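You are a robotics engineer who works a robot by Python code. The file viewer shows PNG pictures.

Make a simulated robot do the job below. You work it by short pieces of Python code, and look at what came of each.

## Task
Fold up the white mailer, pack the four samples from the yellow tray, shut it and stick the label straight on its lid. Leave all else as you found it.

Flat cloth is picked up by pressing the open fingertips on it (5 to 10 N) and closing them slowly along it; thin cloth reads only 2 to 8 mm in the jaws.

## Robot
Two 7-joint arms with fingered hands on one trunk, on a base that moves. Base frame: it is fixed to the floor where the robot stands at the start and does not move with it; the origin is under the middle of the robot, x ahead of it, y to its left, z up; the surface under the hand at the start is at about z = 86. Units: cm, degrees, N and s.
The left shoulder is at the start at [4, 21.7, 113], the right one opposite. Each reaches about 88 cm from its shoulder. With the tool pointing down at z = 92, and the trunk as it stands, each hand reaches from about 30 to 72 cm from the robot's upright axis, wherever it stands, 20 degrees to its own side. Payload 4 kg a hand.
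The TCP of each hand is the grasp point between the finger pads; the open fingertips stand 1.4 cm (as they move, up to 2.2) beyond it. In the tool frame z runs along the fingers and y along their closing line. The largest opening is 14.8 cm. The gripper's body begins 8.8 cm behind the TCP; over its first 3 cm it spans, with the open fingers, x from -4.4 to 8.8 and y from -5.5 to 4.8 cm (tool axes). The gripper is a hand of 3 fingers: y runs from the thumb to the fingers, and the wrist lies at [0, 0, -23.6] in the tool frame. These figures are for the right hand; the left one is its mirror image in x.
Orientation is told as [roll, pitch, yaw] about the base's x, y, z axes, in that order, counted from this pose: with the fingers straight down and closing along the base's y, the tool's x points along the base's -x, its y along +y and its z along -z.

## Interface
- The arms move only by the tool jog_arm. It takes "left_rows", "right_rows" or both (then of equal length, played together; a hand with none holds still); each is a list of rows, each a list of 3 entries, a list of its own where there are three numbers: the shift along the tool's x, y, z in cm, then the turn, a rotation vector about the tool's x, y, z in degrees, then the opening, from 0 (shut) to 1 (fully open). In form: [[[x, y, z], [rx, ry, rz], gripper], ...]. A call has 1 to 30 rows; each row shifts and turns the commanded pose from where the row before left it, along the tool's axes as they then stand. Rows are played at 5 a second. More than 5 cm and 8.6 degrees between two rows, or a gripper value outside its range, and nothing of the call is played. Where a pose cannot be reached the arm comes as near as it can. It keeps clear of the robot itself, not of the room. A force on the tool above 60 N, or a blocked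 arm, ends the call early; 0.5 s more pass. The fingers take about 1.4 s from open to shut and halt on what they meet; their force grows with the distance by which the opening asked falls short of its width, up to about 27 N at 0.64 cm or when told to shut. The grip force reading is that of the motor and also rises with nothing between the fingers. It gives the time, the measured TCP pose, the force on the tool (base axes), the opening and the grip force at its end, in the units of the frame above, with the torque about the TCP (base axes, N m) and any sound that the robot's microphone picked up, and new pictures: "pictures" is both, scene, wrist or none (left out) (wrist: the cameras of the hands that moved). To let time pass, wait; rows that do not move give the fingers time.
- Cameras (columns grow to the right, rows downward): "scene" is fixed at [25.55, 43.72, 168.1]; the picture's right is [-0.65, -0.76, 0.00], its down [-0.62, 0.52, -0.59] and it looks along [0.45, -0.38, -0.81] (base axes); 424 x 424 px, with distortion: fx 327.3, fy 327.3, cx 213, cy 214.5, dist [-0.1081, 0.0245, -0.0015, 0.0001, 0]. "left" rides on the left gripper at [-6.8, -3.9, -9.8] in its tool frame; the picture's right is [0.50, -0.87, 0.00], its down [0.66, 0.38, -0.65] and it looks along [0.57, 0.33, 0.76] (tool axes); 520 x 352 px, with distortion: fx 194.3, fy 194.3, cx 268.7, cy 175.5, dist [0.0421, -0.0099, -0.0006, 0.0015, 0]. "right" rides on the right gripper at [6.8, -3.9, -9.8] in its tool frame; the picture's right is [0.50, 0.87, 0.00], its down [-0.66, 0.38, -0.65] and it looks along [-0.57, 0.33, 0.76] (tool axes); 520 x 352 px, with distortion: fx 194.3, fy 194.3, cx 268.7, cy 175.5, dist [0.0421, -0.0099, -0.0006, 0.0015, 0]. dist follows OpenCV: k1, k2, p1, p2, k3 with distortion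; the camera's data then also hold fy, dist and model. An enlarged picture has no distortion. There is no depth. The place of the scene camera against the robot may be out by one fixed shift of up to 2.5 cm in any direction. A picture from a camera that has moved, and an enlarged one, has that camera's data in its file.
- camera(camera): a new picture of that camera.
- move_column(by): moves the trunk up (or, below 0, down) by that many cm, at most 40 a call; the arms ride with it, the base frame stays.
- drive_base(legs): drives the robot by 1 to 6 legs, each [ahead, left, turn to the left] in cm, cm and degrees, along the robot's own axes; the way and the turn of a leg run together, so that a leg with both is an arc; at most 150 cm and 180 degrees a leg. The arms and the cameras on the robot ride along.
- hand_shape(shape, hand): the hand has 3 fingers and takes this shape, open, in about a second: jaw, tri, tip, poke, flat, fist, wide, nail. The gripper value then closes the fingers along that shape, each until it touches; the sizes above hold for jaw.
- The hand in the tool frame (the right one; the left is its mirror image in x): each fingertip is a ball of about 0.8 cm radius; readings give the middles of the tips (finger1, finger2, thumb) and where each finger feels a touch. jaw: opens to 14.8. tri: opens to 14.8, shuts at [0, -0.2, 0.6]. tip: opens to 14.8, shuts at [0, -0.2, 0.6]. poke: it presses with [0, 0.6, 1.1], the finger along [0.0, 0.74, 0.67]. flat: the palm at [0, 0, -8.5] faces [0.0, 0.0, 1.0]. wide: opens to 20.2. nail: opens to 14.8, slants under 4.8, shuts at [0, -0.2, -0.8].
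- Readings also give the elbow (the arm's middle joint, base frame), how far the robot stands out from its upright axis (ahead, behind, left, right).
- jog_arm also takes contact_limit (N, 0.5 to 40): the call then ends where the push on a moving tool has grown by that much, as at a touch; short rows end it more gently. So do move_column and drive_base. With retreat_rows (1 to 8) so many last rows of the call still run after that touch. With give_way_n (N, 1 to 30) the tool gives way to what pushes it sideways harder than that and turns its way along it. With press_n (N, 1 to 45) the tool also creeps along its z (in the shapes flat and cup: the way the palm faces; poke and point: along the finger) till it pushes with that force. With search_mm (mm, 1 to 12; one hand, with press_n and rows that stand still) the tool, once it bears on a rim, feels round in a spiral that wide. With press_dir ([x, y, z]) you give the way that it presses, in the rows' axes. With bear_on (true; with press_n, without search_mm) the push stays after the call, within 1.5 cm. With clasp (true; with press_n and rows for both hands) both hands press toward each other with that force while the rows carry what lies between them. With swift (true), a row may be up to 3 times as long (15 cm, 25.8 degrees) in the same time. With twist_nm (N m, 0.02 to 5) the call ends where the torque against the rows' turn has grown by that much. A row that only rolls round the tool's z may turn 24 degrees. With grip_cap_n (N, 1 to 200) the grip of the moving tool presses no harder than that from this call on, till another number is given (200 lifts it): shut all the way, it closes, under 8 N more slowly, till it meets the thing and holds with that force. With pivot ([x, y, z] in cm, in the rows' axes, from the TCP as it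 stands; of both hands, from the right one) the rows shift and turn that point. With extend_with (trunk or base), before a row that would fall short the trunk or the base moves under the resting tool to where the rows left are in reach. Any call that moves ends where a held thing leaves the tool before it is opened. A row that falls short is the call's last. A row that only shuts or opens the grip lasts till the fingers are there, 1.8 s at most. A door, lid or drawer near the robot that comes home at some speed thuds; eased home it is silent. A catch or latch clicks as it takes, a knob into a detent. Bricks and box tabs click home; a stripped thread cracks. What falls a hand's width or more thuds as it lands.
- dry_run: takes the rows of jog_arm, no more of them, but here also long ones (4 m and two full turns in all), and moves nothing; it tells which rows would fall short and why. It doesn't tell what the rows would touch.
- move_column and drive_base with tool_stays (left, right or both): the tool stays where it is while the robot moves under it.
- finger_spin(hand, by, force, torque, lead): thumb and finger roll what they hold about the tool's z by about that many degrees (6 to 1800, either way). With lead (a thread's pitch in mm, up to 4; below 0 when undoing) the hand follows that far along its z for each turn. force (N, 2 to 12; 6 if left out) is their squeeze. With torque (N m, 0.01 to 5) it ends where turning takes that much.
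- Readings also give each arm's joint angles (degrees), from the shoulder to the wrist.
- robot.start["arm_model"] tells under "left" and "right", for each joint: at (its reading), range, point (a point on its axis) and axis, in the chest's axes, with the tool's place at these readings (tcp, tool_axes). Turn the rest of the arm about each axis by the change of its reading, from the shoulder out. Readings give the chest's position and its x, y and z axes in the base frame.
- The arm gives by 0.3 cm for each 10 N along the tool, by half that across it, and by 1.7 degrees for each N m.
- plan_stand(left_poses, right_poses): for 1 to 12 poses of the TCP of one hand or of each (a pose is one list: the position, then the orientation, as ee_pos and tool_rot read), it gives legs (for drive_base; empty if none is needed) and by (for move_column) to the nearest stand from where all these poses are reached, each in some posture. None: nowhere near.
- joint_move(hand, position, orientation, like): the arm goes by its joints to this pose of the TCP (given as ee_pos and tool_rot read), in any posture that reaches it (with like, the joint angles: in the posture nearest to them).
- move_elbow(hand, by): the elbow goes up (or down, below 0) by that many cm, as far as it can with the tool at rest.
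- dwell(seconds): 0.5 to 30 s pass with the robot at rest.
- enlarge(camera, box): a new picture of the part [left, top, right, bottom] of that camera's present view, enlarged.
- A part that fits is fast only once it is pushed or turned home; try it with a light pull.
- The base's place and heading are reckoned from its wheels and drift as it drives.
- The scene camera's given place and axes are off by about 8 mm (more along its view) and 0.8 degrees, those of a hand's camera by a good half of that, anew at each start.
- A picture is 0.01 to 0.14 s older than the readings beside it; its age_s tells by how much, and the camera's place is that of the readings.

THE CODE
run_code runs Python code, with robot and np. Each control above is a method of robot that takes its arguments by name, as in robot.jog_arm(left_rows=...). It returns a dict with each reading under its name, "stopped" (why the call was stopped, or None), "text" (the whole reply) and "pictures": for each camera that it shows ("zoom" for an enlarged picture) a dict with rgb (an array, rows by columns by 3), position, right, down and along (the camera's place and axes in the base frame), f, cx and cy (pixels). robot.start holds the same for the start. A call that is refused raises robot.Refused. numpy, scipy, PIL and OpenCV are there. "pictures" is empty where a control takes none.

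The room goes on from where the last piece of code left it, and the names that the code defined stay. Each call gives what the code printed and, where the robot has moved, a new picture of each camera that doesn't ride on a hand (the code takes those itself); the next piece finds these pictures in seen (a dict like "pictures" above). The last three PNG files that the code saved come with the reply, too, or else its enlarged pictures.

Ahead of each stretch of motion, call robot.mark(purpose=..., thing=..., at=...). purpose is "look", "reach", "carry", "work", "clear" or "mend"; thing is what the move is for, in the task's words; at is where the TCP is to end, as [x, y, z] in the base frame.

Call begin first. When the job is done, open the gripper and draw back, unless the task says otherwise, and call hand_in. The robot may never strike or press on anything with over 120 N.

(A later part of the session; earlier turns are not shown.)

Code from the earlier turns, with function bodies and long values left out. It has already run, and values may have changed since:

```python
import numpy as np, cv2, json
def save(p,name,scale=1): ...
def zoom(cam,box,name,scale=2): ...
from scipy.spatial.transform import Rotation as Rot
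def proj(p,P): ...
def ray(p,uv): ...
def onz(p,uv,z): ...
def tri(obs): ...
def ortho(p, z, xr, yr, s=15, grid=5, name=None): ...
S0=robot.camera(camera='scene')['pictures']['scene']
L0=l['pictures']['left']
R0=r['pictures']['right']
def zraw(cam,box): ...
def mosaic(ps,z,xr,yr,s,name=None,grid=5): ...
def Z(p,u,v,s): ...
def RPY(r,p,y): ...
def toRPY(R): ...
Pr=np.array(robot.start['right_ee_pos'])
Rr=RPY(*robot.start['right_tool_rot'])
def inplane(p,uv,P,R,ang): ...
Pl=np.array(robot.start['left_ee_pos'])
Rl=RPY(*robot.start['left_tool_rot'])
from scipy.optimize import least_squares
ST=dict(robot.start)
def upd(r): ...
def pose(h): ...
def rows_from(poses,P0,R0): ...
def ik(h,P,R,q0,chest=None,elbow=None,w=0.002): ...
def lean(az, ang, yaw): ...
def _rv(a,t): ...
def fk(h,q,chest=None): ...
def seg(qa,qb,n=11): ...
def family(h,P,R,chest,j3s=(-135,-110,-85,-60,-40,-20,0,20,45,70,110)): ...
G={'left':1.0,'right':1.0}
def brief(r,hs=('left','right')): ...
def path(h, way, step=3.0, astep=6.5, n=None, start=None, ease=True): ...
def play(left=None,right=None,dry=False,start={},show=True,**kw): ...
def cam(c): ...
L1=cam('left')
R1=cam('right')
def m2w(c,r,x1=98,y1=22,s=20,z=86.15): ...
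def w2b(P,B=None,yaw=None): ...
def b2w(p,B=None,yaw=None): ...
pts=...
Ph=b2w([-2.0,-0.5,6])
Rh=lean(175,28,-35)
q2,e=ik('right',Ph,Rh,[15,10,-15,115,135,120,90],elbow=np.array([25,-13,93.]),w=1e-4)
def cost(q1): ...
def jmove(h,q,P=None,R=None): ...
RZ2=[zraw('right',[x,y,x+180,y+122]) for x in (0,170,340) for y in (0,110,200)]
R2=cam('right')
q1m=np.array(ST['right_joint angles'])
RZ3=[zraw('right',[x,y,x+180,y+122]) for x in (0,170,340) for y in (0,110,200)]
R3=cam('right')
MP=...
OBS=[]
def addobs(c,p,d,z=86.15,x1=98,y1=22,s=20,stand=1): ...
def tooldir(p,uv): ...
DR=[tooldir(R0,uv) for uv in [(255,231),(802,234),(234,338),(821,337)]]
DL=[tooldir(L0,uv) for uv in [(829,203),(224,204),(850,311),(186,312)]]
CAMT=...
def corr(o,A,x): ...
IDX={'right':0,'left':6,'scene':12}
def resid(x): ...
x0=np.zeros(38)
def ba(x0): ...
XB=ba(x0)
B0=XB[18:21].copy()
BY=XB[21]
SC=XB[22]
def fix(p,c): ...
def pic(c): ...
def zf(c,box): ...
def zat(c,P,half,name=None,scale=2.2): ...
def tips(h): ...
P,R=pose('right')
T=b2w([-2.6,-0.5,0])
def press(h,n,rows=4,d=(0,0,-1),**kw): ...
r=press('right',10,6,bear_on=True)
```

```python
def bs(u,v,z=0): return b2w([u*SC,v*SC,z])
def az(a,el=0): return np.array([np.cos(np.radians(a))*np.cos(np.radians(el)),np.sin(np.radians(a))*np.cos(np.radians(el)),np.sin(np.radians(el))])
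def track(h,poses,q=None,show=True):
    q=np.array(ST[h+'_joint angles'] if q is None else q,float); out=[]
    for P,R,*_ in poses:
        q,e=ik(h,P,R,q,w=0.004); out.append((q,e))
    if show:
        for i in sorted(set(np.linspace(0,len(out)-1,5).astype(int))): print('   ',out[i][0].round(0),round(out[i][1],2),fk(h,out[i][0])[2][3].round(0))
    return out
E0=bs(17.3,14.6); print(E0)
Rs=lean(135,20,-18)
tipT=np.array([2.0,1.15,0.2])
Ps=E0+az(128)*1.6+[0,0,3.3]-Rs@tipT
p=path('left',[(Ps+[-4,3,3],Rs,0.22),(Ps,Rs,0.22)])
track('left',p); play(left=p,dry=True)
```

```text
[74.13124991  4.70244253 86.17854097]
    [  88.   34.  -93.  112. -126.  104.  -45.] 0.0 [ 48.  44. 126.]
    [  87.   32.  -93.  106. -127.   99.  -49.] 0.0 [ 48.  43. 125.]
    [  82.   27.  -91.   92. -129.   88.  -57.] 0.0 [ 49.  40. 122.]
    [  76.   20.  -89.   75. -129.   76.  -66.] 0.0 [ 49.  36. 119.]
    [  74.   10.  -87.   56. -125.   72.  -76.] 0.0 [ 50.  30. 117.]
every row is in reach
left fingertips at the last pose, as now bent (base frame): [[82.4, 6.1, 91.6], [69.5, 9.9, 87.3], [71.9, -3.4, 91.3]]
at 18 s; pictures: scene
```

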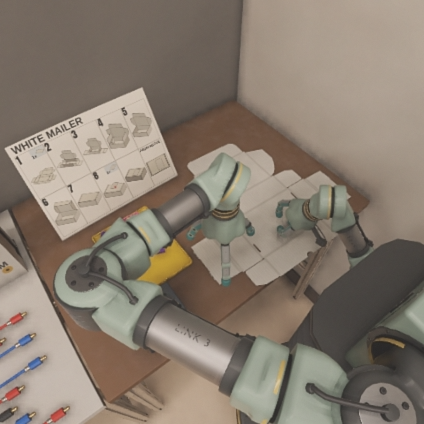

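```python
robot.mark(purpose='reach',thing='white mailer (lid and back wall)',at=Ps.round(1).tolist())
r=upd(robot.hand_shape(shape='nail',hand='left')); G['left']=1.0
r=play(left=path('left',[(Ps+[-4,3,3],Rs,0.22),(Ps,Rs,0.22)]))
print(ST['left_fingertips'],tips('left').round(2),ST['right_ft_force'],ST['chest position'])
Lraw=cam('left'); save(Lraw,'l.png',2)
LZ2=[zraw('left',[x,y,x+180,y+122]) for x in (0,170,340) for y in (0,110,200)]
mosaic([fix(p,'left') for p in LZ2],86.18,(48,88),(-15,35),24,'a.png')
zat('left',tips('left').mean(0),70,'z1.png');
```

```text
t 22.9 stopped: None
  left [74.47, 4.24, 90.54] [-9.1, -17.7, -16.7] F [-0.3, 0.7, -0.5] gap 3.25 grip 0.0 q [75.3, 11.6, -88.9, 59.6, -125.7, 72.4, -72.7] elbow [50.16, 30.79, 117.83]
  > right_still pressing with: 10
  > right_touch: [[2.11, 0.65, 1.44], -, [0.56, -2.52, 1.5]]
  > left joints allow a turn about the tool's z of: [100.0, -260.0]
[[-2.11, 1.18, -0.78], [2.12, 1.18, -0.83], [-0.05, -2.38, -0.78]] [[76.6   4.95 91.74]
 [72.72  6.12 90.5 ]
 [73.54  2.19 91.65]] [1.3, 0.9, 9.1] [8.87, 8.15, 126.96]
at 23 s; pictures: scene, l.png, a.png, z1.png
```

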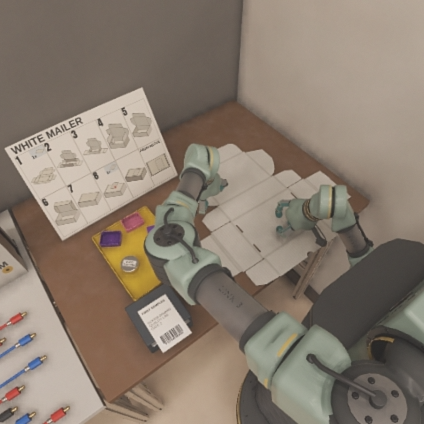

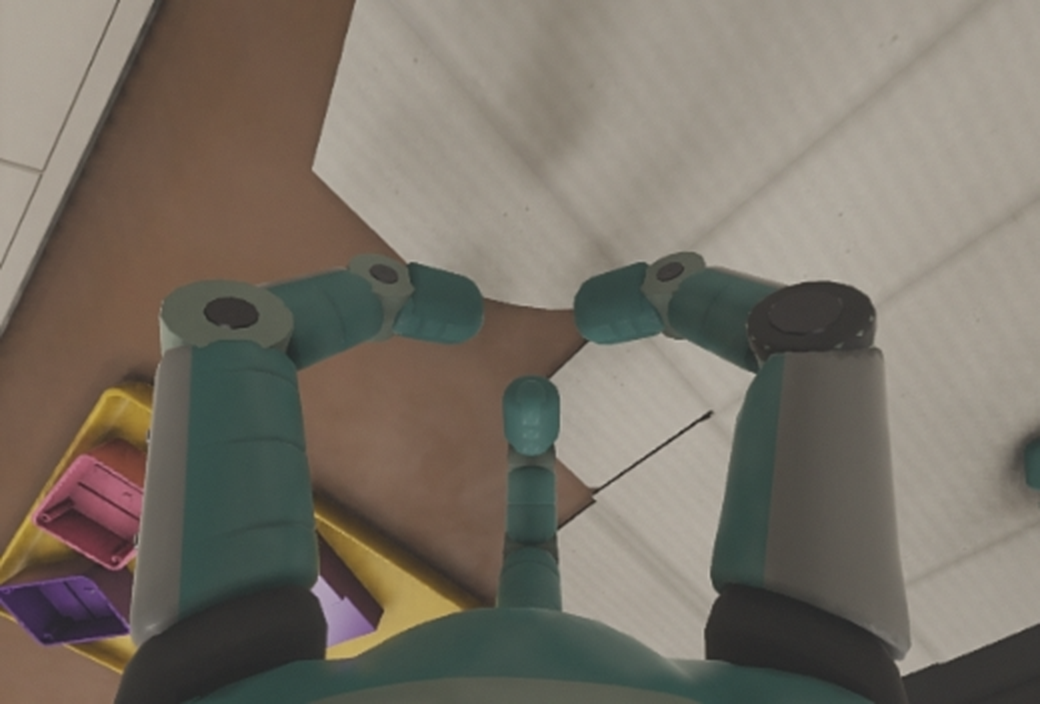

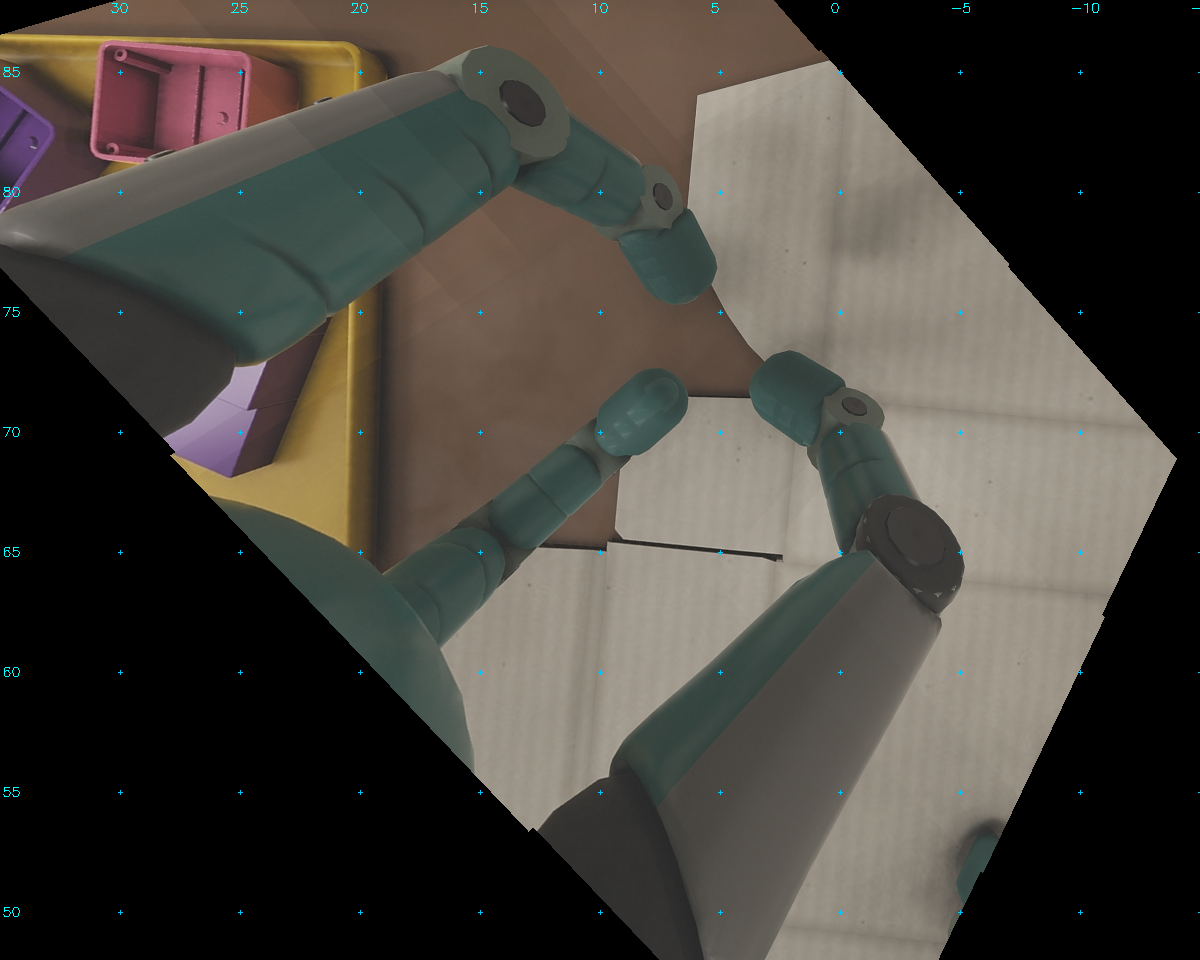

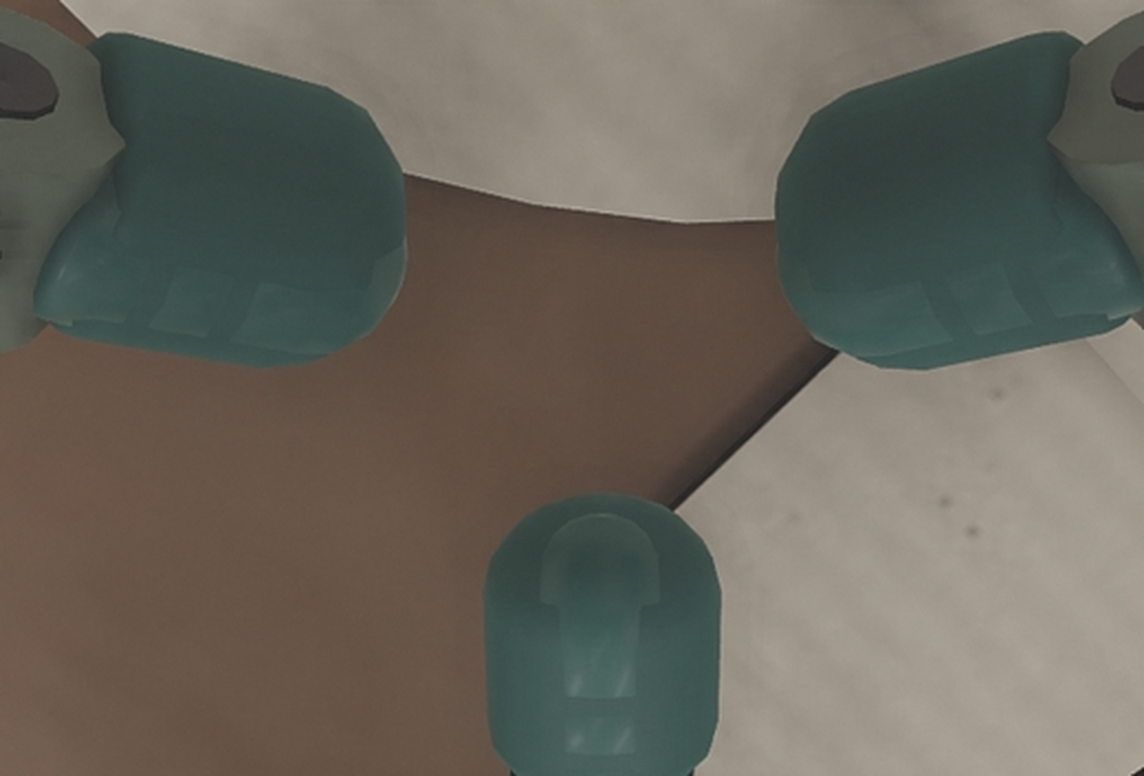

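```python
def disc(p,uv,h,which,sc=2):
    P,R=pose(h); o,d=ray(p,((uv[0]+.5)/sc-.5,(uv[1]+.5)/sc-.5)); o=R.T@(o-P); d=R.T@d
    if h=='left': o=o*[-1,1,1]; d=d*[-1,1,1]
    ang,sg=(270,1) if which=='thumb' else (30,-1)
    e=az(ang); n=np.array([-e[1],e[0],0])*sg; X=o+d*(0.8-o@n)/(d@n); return np.round([X@e,X[2]],2)
Lf=fix(Lraw,'left')
print('finger DIP',disc(Lf,(381,273),'left','f'),'PIP',disc(Lf,(230,311),'left','f'))
print('thumb DIP',disc(Lf,(670,271),'left','thumb'),'PIP',disc(Lf,(803,315),'left','thumb'))
Rf=pic('right')
print('jaw finger DIP',disc(Rf,(636,292),'right','f'),'PIP',disc(Rf,(720,342),'right','f'))
print('jaw thumb DIP',disc(Rf,(442,308),'right','thumb'),'PIP',disc(Rf,(326,338),'right','thumb'))
print(proj(Lf,tips('left'))*2)
for k in('dL1','dL2','beL2','tipLB','owLB'): 
    X=bs(*MP[k]); print(k,((35-X[1])*24).round(),((88-X[0])*24).round())
zat('scene',tips('left')[1],36,'z1.png');
```

```text
finger DIP [ 4.46 -1.3 ] PIP [ 6.16 -4.24]
thumb DIP [ 4.65 -1.45] PIP [ 6.14 -4.43]
jaw finger DIP [ 3.94 -0.82] PIP [ 5.18 -3.81]
jaw thumb DIP [ 3.24 -1.14] PIP [ 5.25 -3.79]
[[450.49961543 316.47547808]
 [527.04475136 404.15173284]
 [593.96648821 315.83728715]]
dL1 691.0 99.0
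dL2 680.0 230.0
beL2 619.0 425.0
tipLB 422.0 549.0
owLB 601.0 548.0
at 23 s; pictures: z1.png
```

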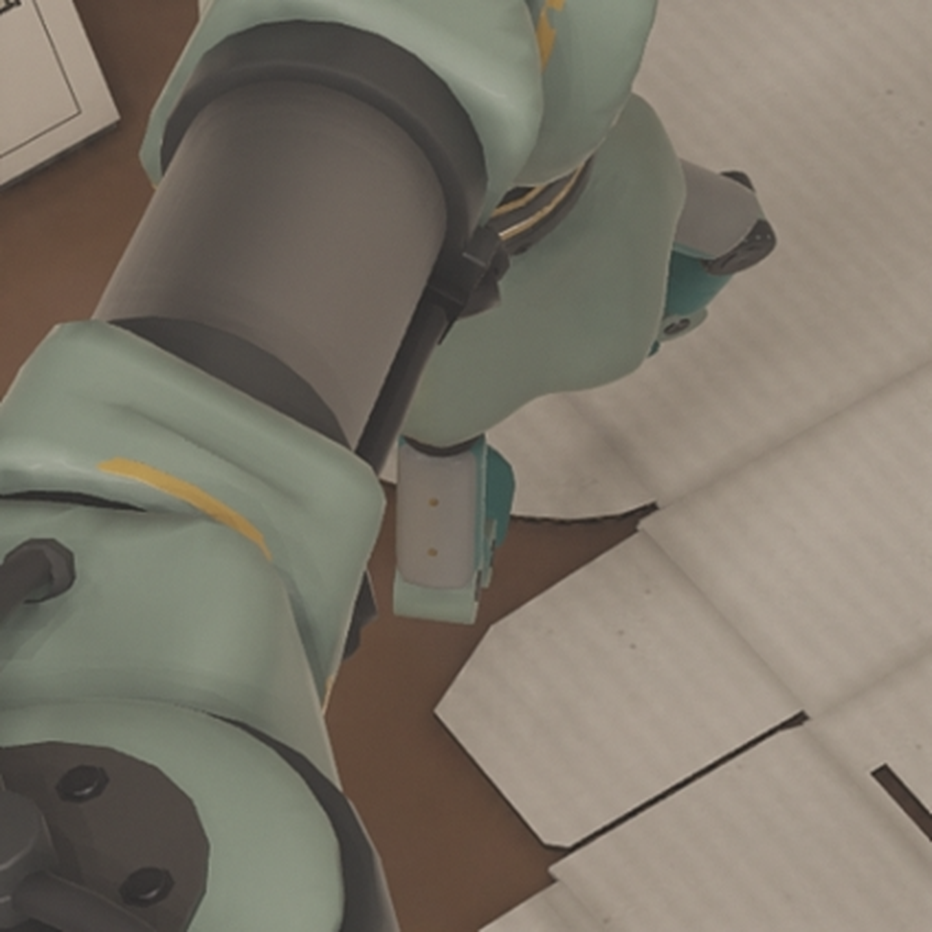

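```python
MP['beL1']=(8.42,18.82)
addobs('left',Lraw,dict(dL1=(697,95),owLB=(607,541),beL1=(615,532)),z=86.18,x1=88,y1=35,s=24) if False else None
def addfix(c,praw,d,z,x1,y1,s):
    pf=fix(praw,c); A=np.array([praw['right'],praw['down'],praw['along']]).T; Af=np.array([pf['right'],pf['down'],pf['along']]).T
    for k,(cc,rr) in d.items():
        v=Af.T@(m2w(cc,rr,x1,y1,s,z)-pf['position']); OBS.append((c,np.array(praw['position'],float),A,v/np.linalg.norm(v),k,1))
addfix('left',Lraw,dict(dL1=(697,95),owLB=(607,541),beL1=(615,532)),86.18,88,35,24)
XB=ba(XB); B0=XB[18:21].copy(); BY=XB[21]; SC=XB[22]
E0=bs(19.4,15.92); NA=113
Rs=lean(NA,7,NA-150); gN=4.6/14.8
tipT=np.array([3.1*0.866,3.1*0.5,-0.8])
Ps=E0+az(NA)*1.7+[0,0,1.35]-Rs@tipT; print(E0,Ps)
robot.mark(purpose='reach',thing='white mailer (lid and back wall)',at=Ps.round(1).tolist())
r=play(left=path('left',[(Ps,Rs,gN)],step=1.2,astep=5))
print(ST['left_fingertips'],tips('left').round(2))
r=press('left',2.5,6)
print(ST['left_fingertips'],tips('left').round(2))
zat('left',tips('left')[1],55,'z1.png'); save(cam('left'),'l.png',2)
```

```text
right [ 0.474 -0.106 -0.813  0.698 -0.229 -0.236] +- [0.09 0.08 0.06 0.09 0.1  0.1 ]
left [ 0.413  0.239 -0.026  0.747 -0.3    0.154] +- [0.1  0.11 0.07 0.35 0.27 0.13]
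scene [ 0.797  0.925  0.462  0.056 -0.022 -0.018] +- [0.25 0.2  0.24 0.1  0.13 0.11]
blank [55.872 -8.185 86.181 -5.044  0.99 ] +- [0.05 0.07 0.06 0.12 0.  ]
drift [-0.09  -0.255  0.183] +- [0.04 0.08 0.07]
discs [ 0.768 -7.912 -1.626  7.107  3.136 -1.546  0.818 -6.642 -4.804  6.096
  2.576 -4.701] +- [0.12 0.11 0.23 0.07 0.15 0.2  0.12 0.09 0.16 0.08 0.13 0.13]
rms 0.6669338074242982 2.7785657118701743
[76.38166449  5.8207524  86.18118952] [76.9576913   4.46361751 87.11493925]
t 24.8 stopped: None
  left [76.34, 4.16, 88.19] [-5.0, -9.9, -30.6] F [0.0, 0.1, -0.3] gap 4.11 grip 0.0 q [76.7, -9.0, -97.6, 11.4, -103.4, 78.5, -119.0] elbow [48.05, 17.58, 118.21]
  > left hand out of reach, approached as far as the arm can: row 5 (row 5: the arm is stretched; short by 0.4 cm and 2.0 degrees)
  > right_still pressing with: 10
  > right_touch: [[2.11, 0.67, 1.5], -, [0.5, -2.32, 1.49]]
  > left joints allow a turn about the tool's z of: [60.0, -290.0]
[[-2.56, 1.53, -0.77], [2.51, 1.54, -0.85], [-0.01, -2.95, -0.81]] [[79.23  4.3  89.25]
 [74.92  6.87 88.46]
 [74.73  1.78 89.24]]
t 26.8 stopped: None
  left [76.29, 4.22, 87.46] [-4.9, -10.0, -30.5] F [0.2, 0.1, -0.3] gap 4.68 grip 0.1 q [76.0, -8.9, -97.5, 11.5, -103.4, 77.5, -118.6] elbow [47.75, 17.52, 117.46]
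  > left_mean force: [0.0, 0.05, 0.05]
  > right_mean force: [0.48, 0.36, 9.93]
  > right_still pressing with: 10
  > right_touch: [[2.08, 0.57, 1.48], -, [0.55, -2.41, 1.4]]
  > left joints allow a turn about the tool's z of: [50.0, -10.0]
[[-2.59, 1.53, -0.75], [2.65, 1.59, -0.82], [0.07, -3.11, -0.82]] [[79.2   4.35 88.52]
 [74.78  7.03 87.67]
 [74.53  1.74 88.51]]
at 27 s; pictures: scene, z1.png, l.png
```

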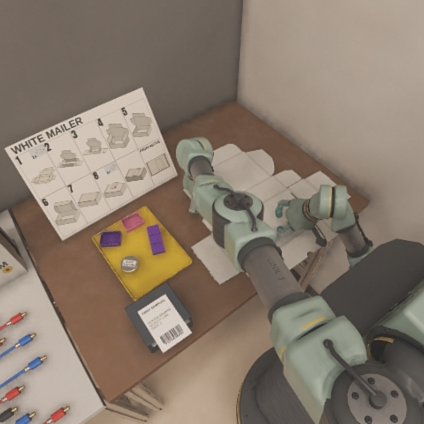

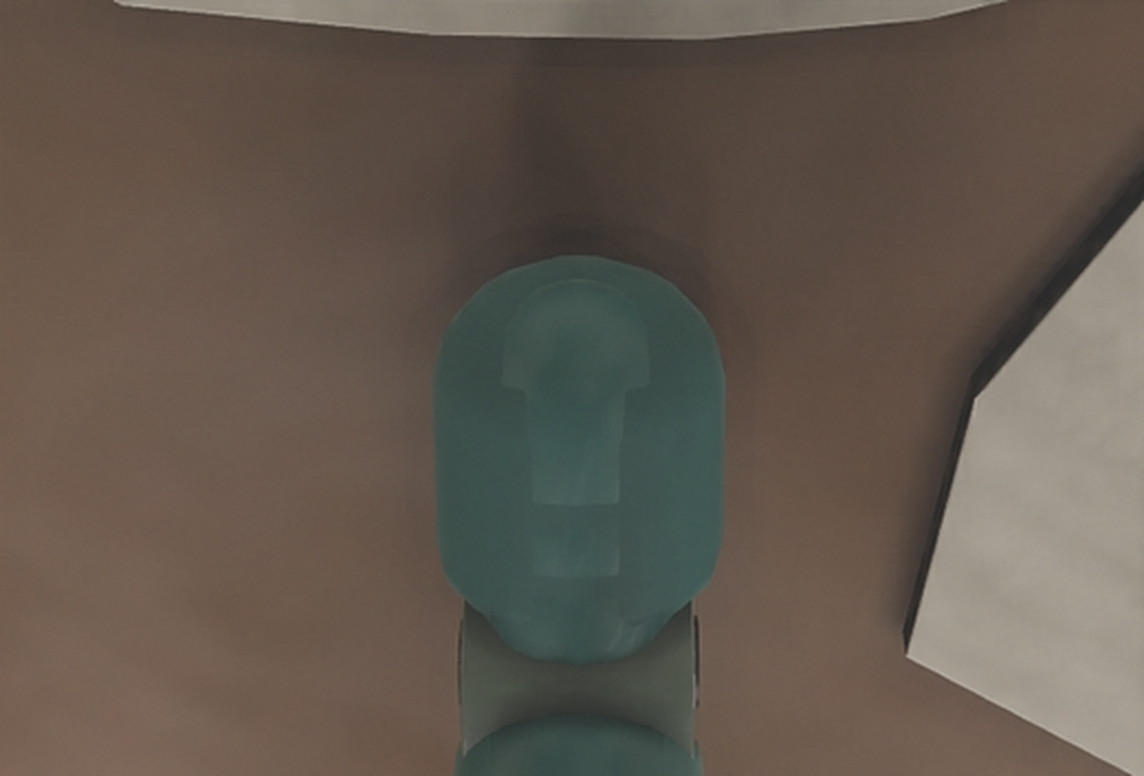

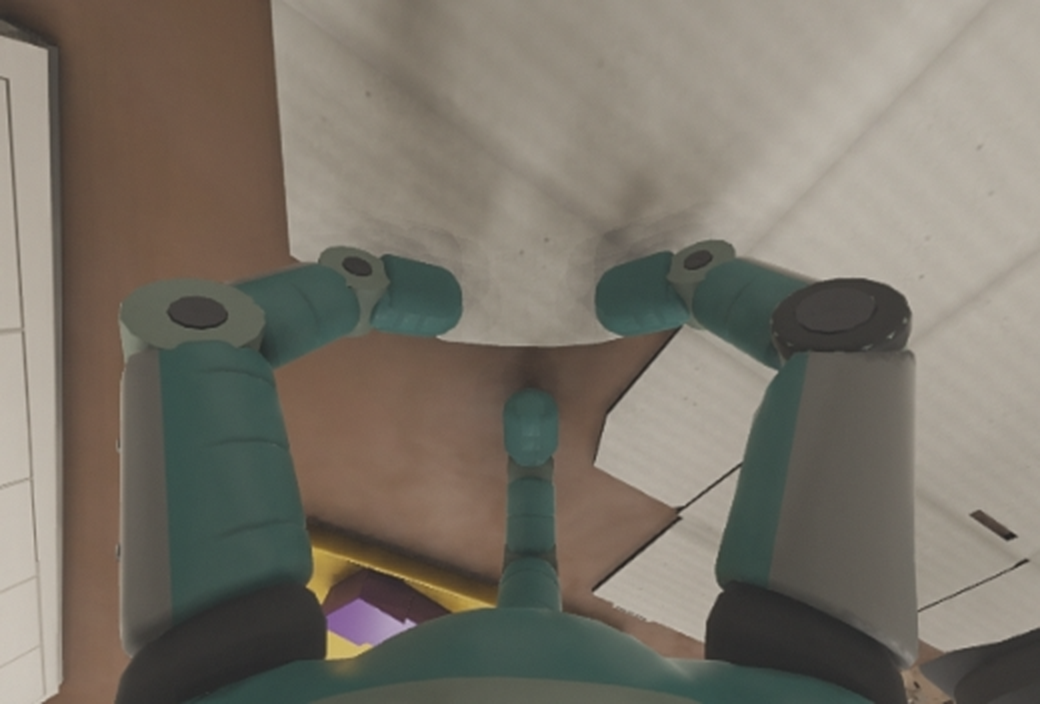

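```python
dU=-3.0*az(BY)
Ps2=Ps+dU+[0,0,0.3]
robot.mark(purpose='reach',thing='white mailer (lid and back wall)',at=Ps2.round(1).tolist())
p=path('left',[(Ps2,Rs,gN)],step=1.2,astep=4); d=play(left=p,dry=True); track('left',p)
if 'every row' in d['text']:
    r=play(left=p)
    P,R=pose('right')
    robot.mark(purpose='carry',thing='white mailer',at=(P+dU).round(1).tolist())
    p=path('right',[(P+dU,R,0.2)],step=0.7); p+=[p[-1]]*2
    r=play(right=p,press_n=9,press_dir=(R.T@[0,0,-1.]).round(4).tolist(),bear_on=True)
    print(tips('left').round(2))
    LZ=[zf('left',[x,y,x+180,y+122]) for x in (0,170,340) for y in (0,110,200)]
    mosaic(LZ,86.18,(55,85),(-10,25),30,'a.png')
    RZ=[zf('right',[x,y,x+180,y+122]) for x in (0,170,340) for y in (0,110)]
    mosaic(RZ,86.18,(40,95),(-40,22),18,'b.png')
```

```text
every row is in reach
left fingertips at the last pose, as now bent (base frame): [[76.8, 4.8, 88.5], [72.6, 7.9, 87.9], [71.9, 2.6, 88.5]]
    [  76.   -9.  -98.   11. -104.   78. -120.] 0.27 [ 48.  17. 118.]
    [  76.   -9.  -98.   11. -104.   80. -122.] 0.13 [ 48.  17. 118.]
    [  76.   -9.  -99.   12. -104.   82. -124.] 0.0 [ 48.  17. 118.]
    [  76.   -7. -100.   18. -105.   82. -121.] 0.01 [ 48.  19. 118.]
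t 29.2 stopped: None
  left [73.91, 4.97, 87.47] [-3.5, -5.8, -36.7] F [-0.2, -0.8, -0.4] gap 4.71 grip 0.1 q [77.6, -2.8, -101.6, 27.8, -105.3, 80.4, -114.3] elbow [48.99, 21.48, 118.65]
  > right_still pressing with: 10
  > right_touch: [[2.12, 0.75, 1.51], -, [0.51, -2.39, 1.47]]
  > left joints allow a turn about the tool's z of: [60.0, -290.0]
t 31.2 stopped: None
  right [50.53, -8.32, 88.29] [14.8, -24.7, -38.1] F [3.8, -1.7, 11.4] gap 2.82 grip 0.1 q [8.0, -1.6, -19.3, 128.8, 116.4, 141.1, 79.3] elbow [18.21, -12.61, 91.27]
  > left_mean force: [0.12, 0.0, 0.23]
  > right_mean force: [3.48, -0.84, 10.55]
  > right_still pressing with: 9
  > right_touch: [[2.11, 0.7, 1.48], -, [0.54, -2.36, 1.49]]
  > right joints allow a turn about the tool's z of: [0.0, -330.0]
[[76.88  4.74 88.39]
 [72.74  7.91 87.93]
 [71.97  2.63 88.48]]
at 31 s; pictures: scene, a.png, b.png
```

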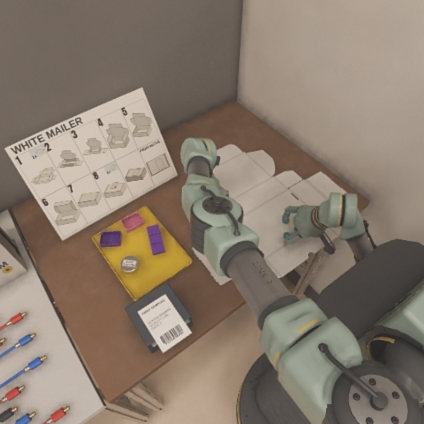

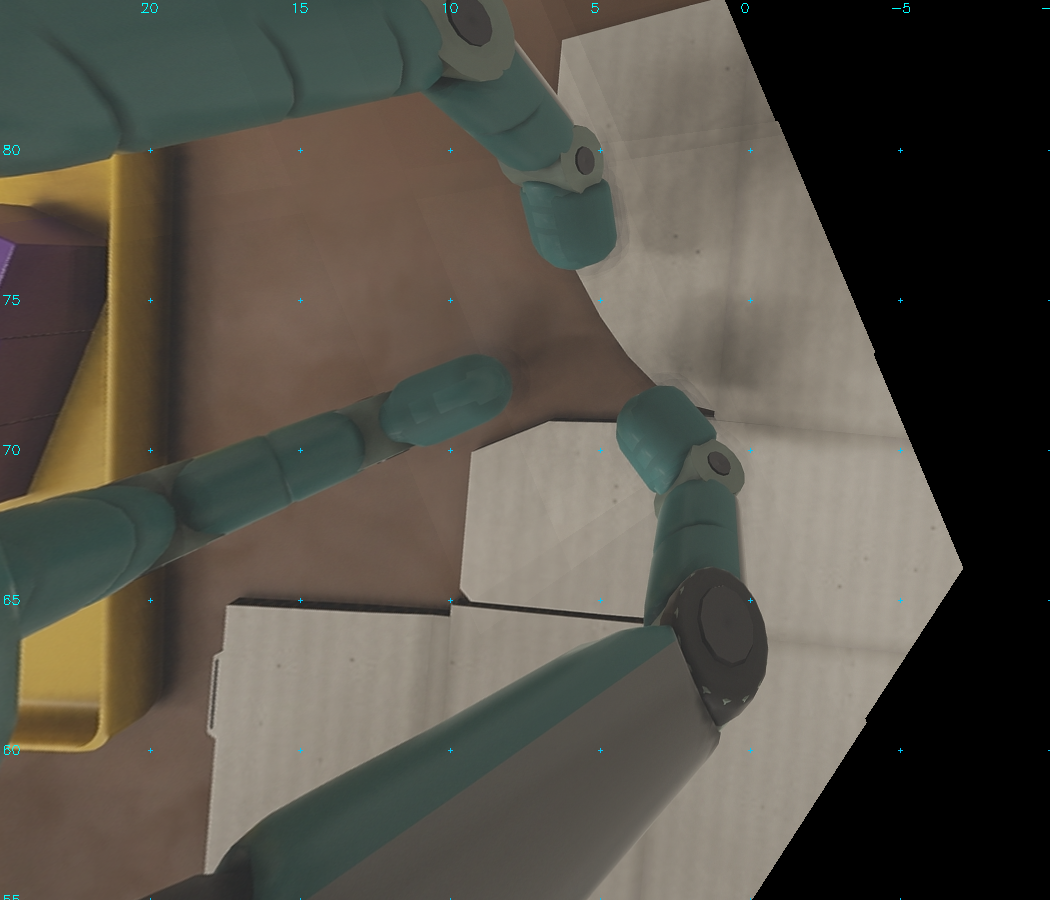

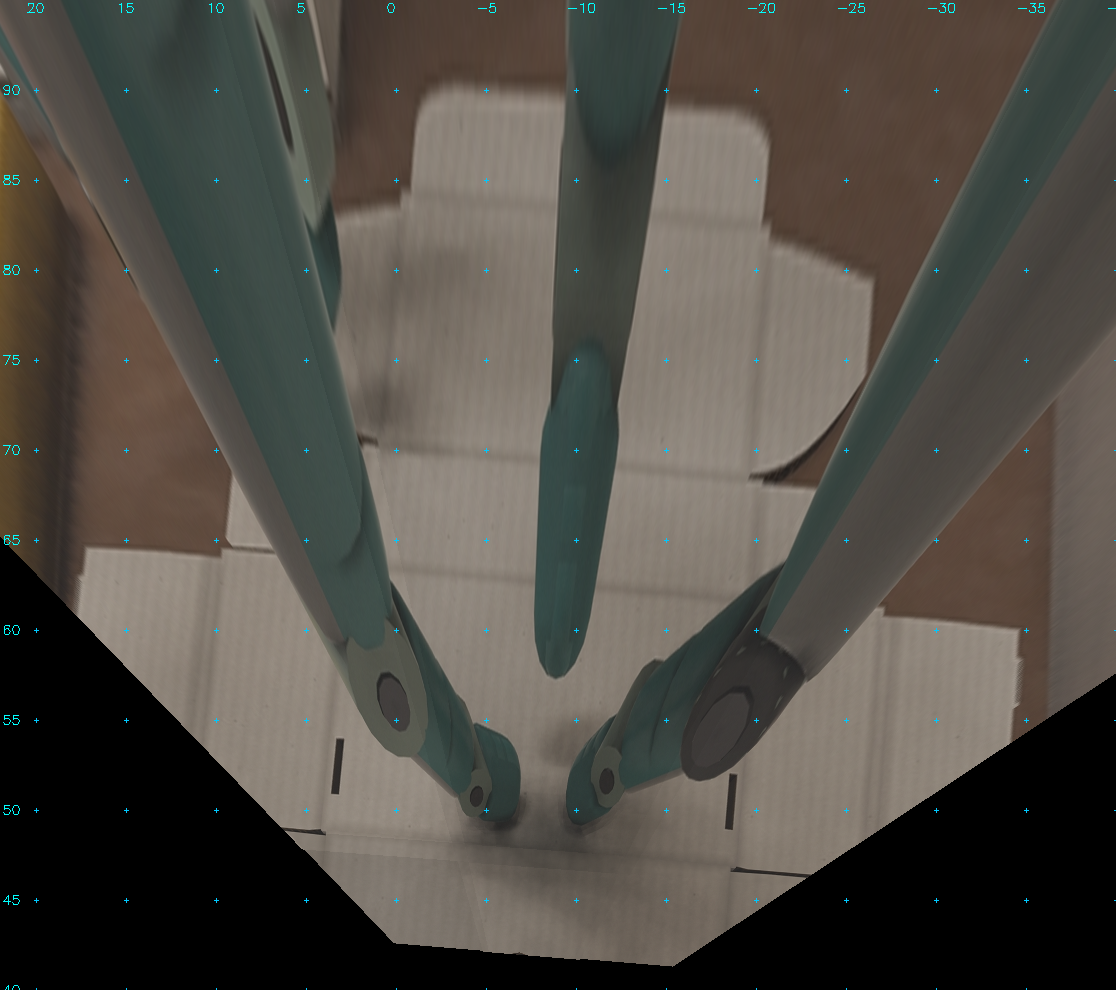

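```python
P,R=pose('right')
robot.mark(purpose='mend',thing='white mailer',at=(P+[3,0,0.8]).round(1).tolist())
r=play(right=path('right',[(P+[-0.6,0,0.9],R,0.2)],step=0.8),show=False)
r=upd(robot.drive_base(legs=[[3.4,0,0]])); brief(r); print(ST['robot x, y, heading'])
print(tips('left').round(2),tips('right').round(2))
LZ=[zf('left',[x,y,x+180,y+122]) for x in (0,170,340) for y in (0,110,200)]
mosaic(LZ,86.18,(55,88),(-10,25),30,'a.png')
SZ=[zf('scene',[x,y,x+80,y+80]) for x in (170,235,300) for y in (130,190,240)]
mosaic(SZ,86.18,(38,98),(-40,22),18,'b.png');
```

```text
t 34.5 stopped: None
  left [77.4, 4.59, 87.47] [-3.4, -5.9, -36.7] F [0.5, 0.1, -0.3] gap 4.71 grip 0.2 q [78.1, -2.1, -101.7, 29.4, -105.5, 80.5, -113.3] elbow [52.89, 21.29, 118.46]
  right [53.93, -8.72, 88.45] [14.7, -24.5, -38.0] F [0.1, 0.2, 0.7] gap 2.91 grip 0.1 q [10.3, 3.9, -24.2, 128.8, 118.9, 143.4, 85.4] elbow [22.83, -16.45, 91.54]
  > right_touch: [-, -, [0.5, -2.4, 1.46]]
  > stops so far: 1
[11.63, 8.08, -5.5]
[[80.35  4.35 88.39]
 [76.2   7.52 87.92]
 [75.44  2.24 88.46]] [[ 53.45  -6.66  87.43]
 [ 56.09  -8.88  88.95]
 [ 53.14 -10.54  87.46]]
at 35 s; pictures: scene, a.png, b.png
```

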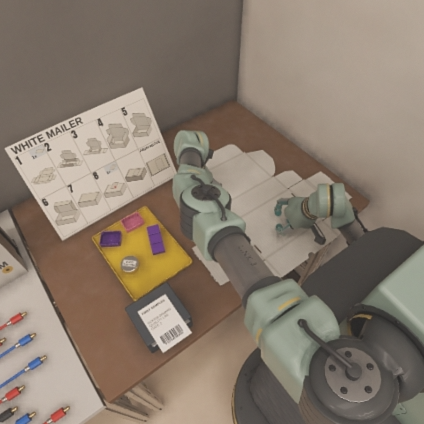

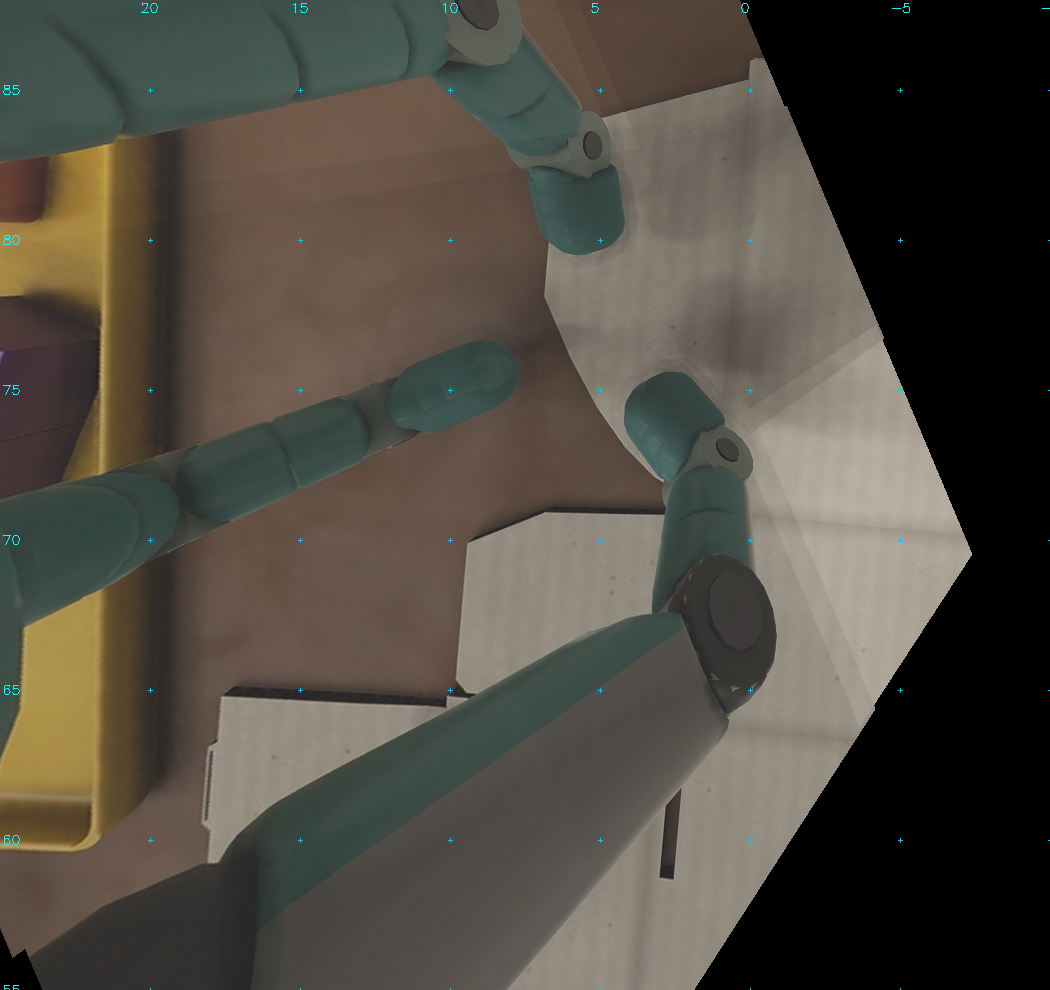

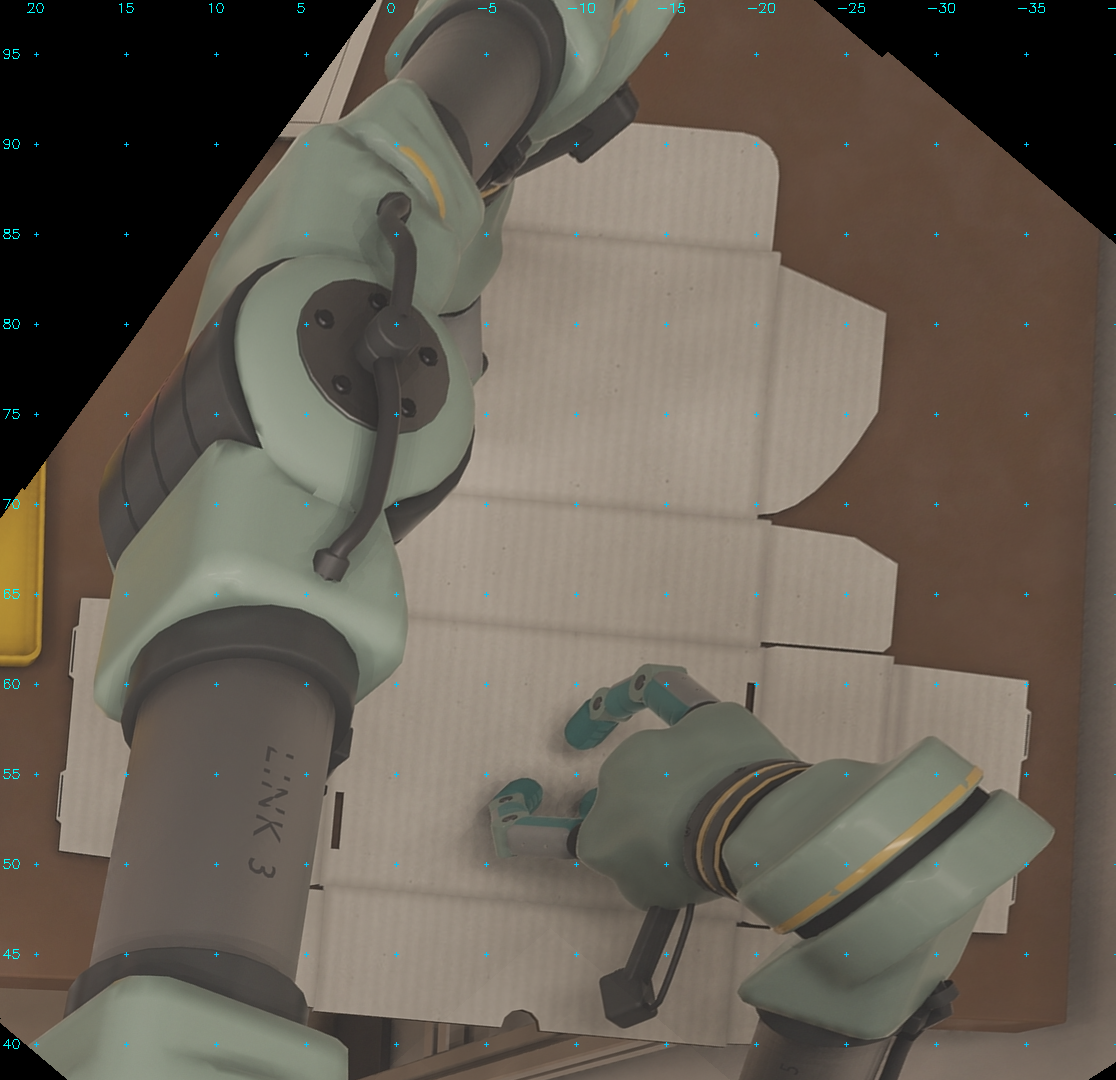

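```python
B0=np.array([55.46,-8.15,86.18]); BY=-5.0
P,R=pose('right')
robot.mark(purpose='work',thing='white mailer',at=(P-[0,0,0.3]).round(1).tolist())
r=press('right',10,6,bear_on=True)
E0=bs(19.4,15.92)
P,R=pose('left'); t=tips('left')[1]
T=P+(E0+az(NA)*1.8+[0,0,1.15]-t)
robot.mark(purpose='reach',thing='white mailer (lid and back wall)',at=T.round(1).tolist())
p=path('left',[(T,R,gN)],step=0.5); p+=[p[-1]]*5
r=play(left=p,press_n=2.5,press_dir=(R.T@[0,0,-1.]).round(4).tolist())
print(ST['left_fingertips'],tips('left').round(2))
zat('left',tips('left')[1],55,'z1.png');
```

```text
t 36.3 stopped: None
  right [54.02, -8.74, 88.26] [14.4, -24.8, -38.1] F [-1.9, -0.4, 10.5] gap 2.94 grip 0.0 q [10.2, 3.6, -24.0, 128.6, 119.0, 142.7, 85.5] elbow [22.33, -16.05, 91.26]
  > left_mean force: [0.11, -0.15, 0.08]
  > right_mean force: [-1.35, -0.74, 9.64]
  > right_still pressing with: 10
  > right_touch: [[1.94, 0.58, 1.49], -, [0.43, -2.33, 1.38]]
  > right joints allow a turn about the tool's z of: [0.0, -330.0]
  > stops so far: 1
t 38.9 stopped: None
  left [76.56, 4.61, 86.32] [-3.5, -5.9, -36.8] F [-0.4, 1.1, 2.9] gap 4.72 grip 0.0 q [77.1, -1.0, -102.0, 32.6, -106.2, 78.9, -110.5] elbow [52.71, 21.76, 118.02]
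  > left_mean force: [0.07, 0.5, 1.94]
  > left_touch: [-, [2.69, 1.55, -0.11], -]
  > right_mean force: [-0.62, 0.41, 9.64]
  > right_still pressing with: 10
  > right_touch: [[2.12, 0.66, 1.47], -, [0.6, -2.5, 1.41]]
  > left joints allow a turn about the tool's z of: [60.0, -290.0]
  > stops so far: 1
[[-2.59, 1.53, -0.75], [2.68, 1.52, -0.91], [0.07, -3.11, -0.82]] [[79.51  4.37 87.24]
 [75.3   7.52 86.86]
 [74.59  2.27 87.32]]
at 39 s; pictures: scene, z1.png
```

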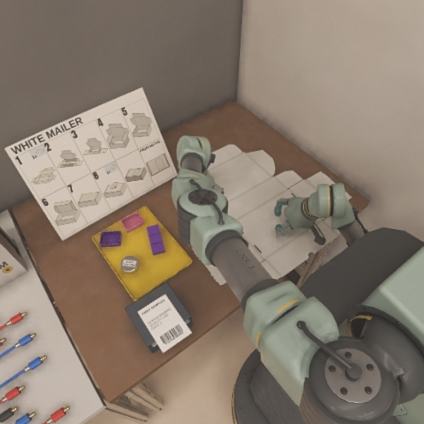

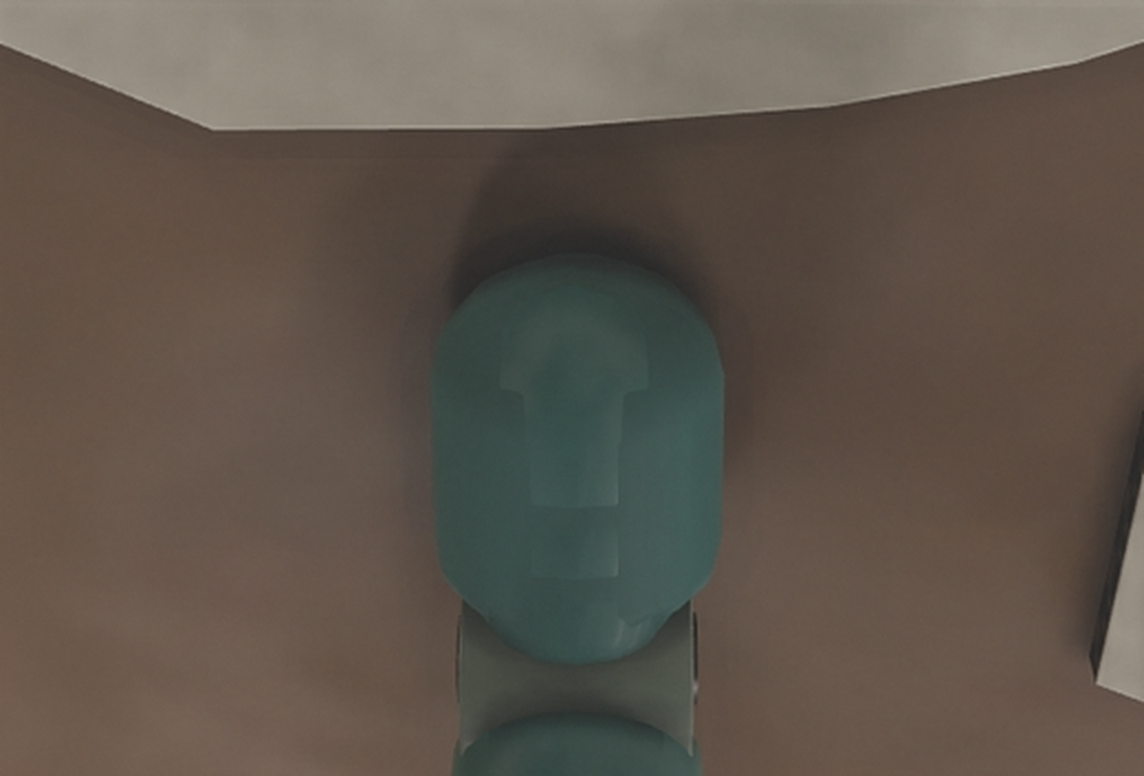

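```python
P,R=pose('left')
robot.mark(purpose='work',thing='white mailer (lid and back wall)',at=(P-az(NA)*1.5).round(1).tolist())
p=path('left',[(P-az(NA)*1.5,R,gN)],step=0.3,ease=False); p+=[p[-1]]*2
r=play(left=p,press_n=2.5,press_dir=(R.T@[0,0,-1.]).round(4).tolist())
print(ST['left_fingertips'],tips('left').round(2))
zat('left',tips('left')[1],55,'z1.png');
```

```text
t 39.7 stopped: stopped in row 2 (right hand): the held thing left the tool; the commanded pose is now the measured one
  left [76.31, 4.75, 86.4] [-3.5, -5.7, -36.7] F [-0.1, -0.7, 2.2] gap 4.68 grip 0.1 q [77.3, -1.2, -102.1, 32.4, -106.2, 79.2, -110.6] elbow [52.73, 22.25, 118.09]
  > left_touch: [-, [2.52, 1.48, 0.05], -]
  > right_still pressing with: 10
  > right_touch: [[1.71, 0.55, 1.46], -, [0.59, -1.86, 1.31]]
  > left joints allow a turn about the tool's z of: [60.0, -290.0]
  > stops so far: 1
  > stopped in row 2 (right hand): the held thing left the tool; the commanded pose is now the measured one
[[-2.59, 1.53, -0.75], [2.77, 1.57, -0.85], [0.07, -3.11, -0.82]] [[79.26  4.51 87.31]
 [75.01  7.74 86.87]
 [74.35  2.4  87.4 ]]
at 40 s; pictures: scene, z1.png
```

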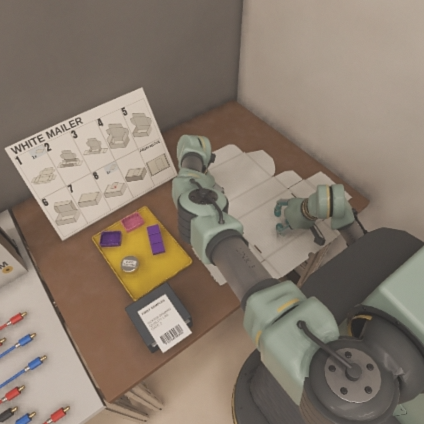

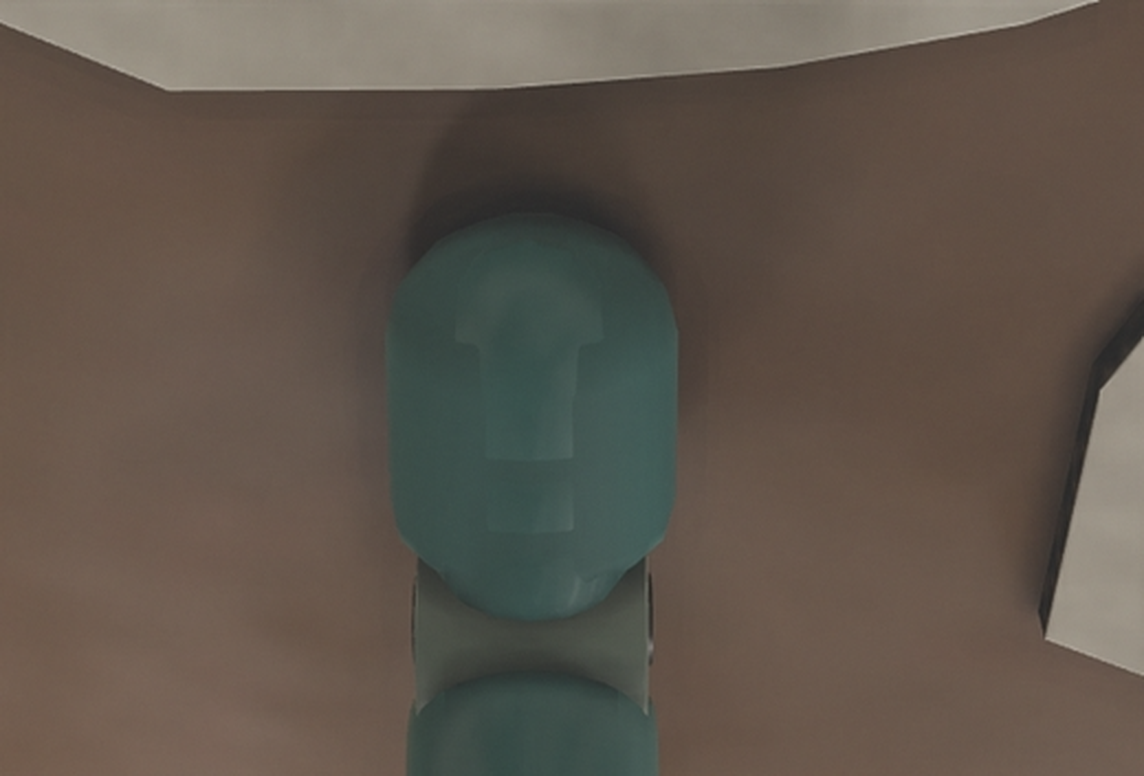

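```python
print(r['text']); save(cam('right'),'r.png',2)
```

```text
t: 39.7
left_ee_pos: [76.31, 4.75, 86.4]
left_tool_rot: [-3.5, -5.7, -36.7]
left_ft_force: [-0.1, -0.7, 2.2]
left_torque: [0.05, 0.02, -0.01]
left_finger_gap: 4.68
left_grasp_force: 0.1
left_shape: nail
left_fingertips: [[-2.59, 1.53, -0.75], [2.77, 1.57, -0.85], [0.07, -3.11, -0.82]]
left_touch: [-, [2.52, 1.48, 0.05], -]
left_joint angles: [77.3, -1.2, -102.1, 32.4, -106.2, 79.2, -110.6]
left_elbow: [52.73, 22.25, 118.09]
right_ee_pos: [53.94, -8.53, 88.03]
right_tool_rot: [14.8, -24.7, -38.1]
right_ft_force: [0.4, 0.6, 6.9]
right_still pressing with: 10
right_torque: [-0.03, 0.06, -0.04]
right_finger_gap: 2.82
right_grasp_force: 0.1
right_shape: jaw
right_fingertips: [[1.58, 0.99, 0.46], [-1.85, 1.09, 0.59], [-0.02, -1.81, 0.41]]
right_touch: [[1.71, 0.55, 1.46], -, [0.59, -1.86, 1.31]]
right_joint angles: [9.7, 3.2, -23.5, 128.4, 119.9, 141.3, 86.0]
right_elbow: [22.52, -15.86, 91.28]
left joints allow a turn about the tool's z of: [60.0, -290.0]
trunk travel left (down, up): [-43.7, 6.9]
robot x, y, heading: [11.62, 8.08, -5.5]
stands out: [72.4, 27.6, 27.6, 29.3]
chest position: [12.37, 7.75, 126.73]
chest axes: [[0.9955, -0.0948, -0.0037], [0.0948, 0.9955, -0.0001], [0.0037, -0.0003, 1.0]]
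stops so far: 1
stopped in row 2 (right hand): the held thing left the tool; the commanded pose is now the measured one
at 40 s; pictures: r.png
```

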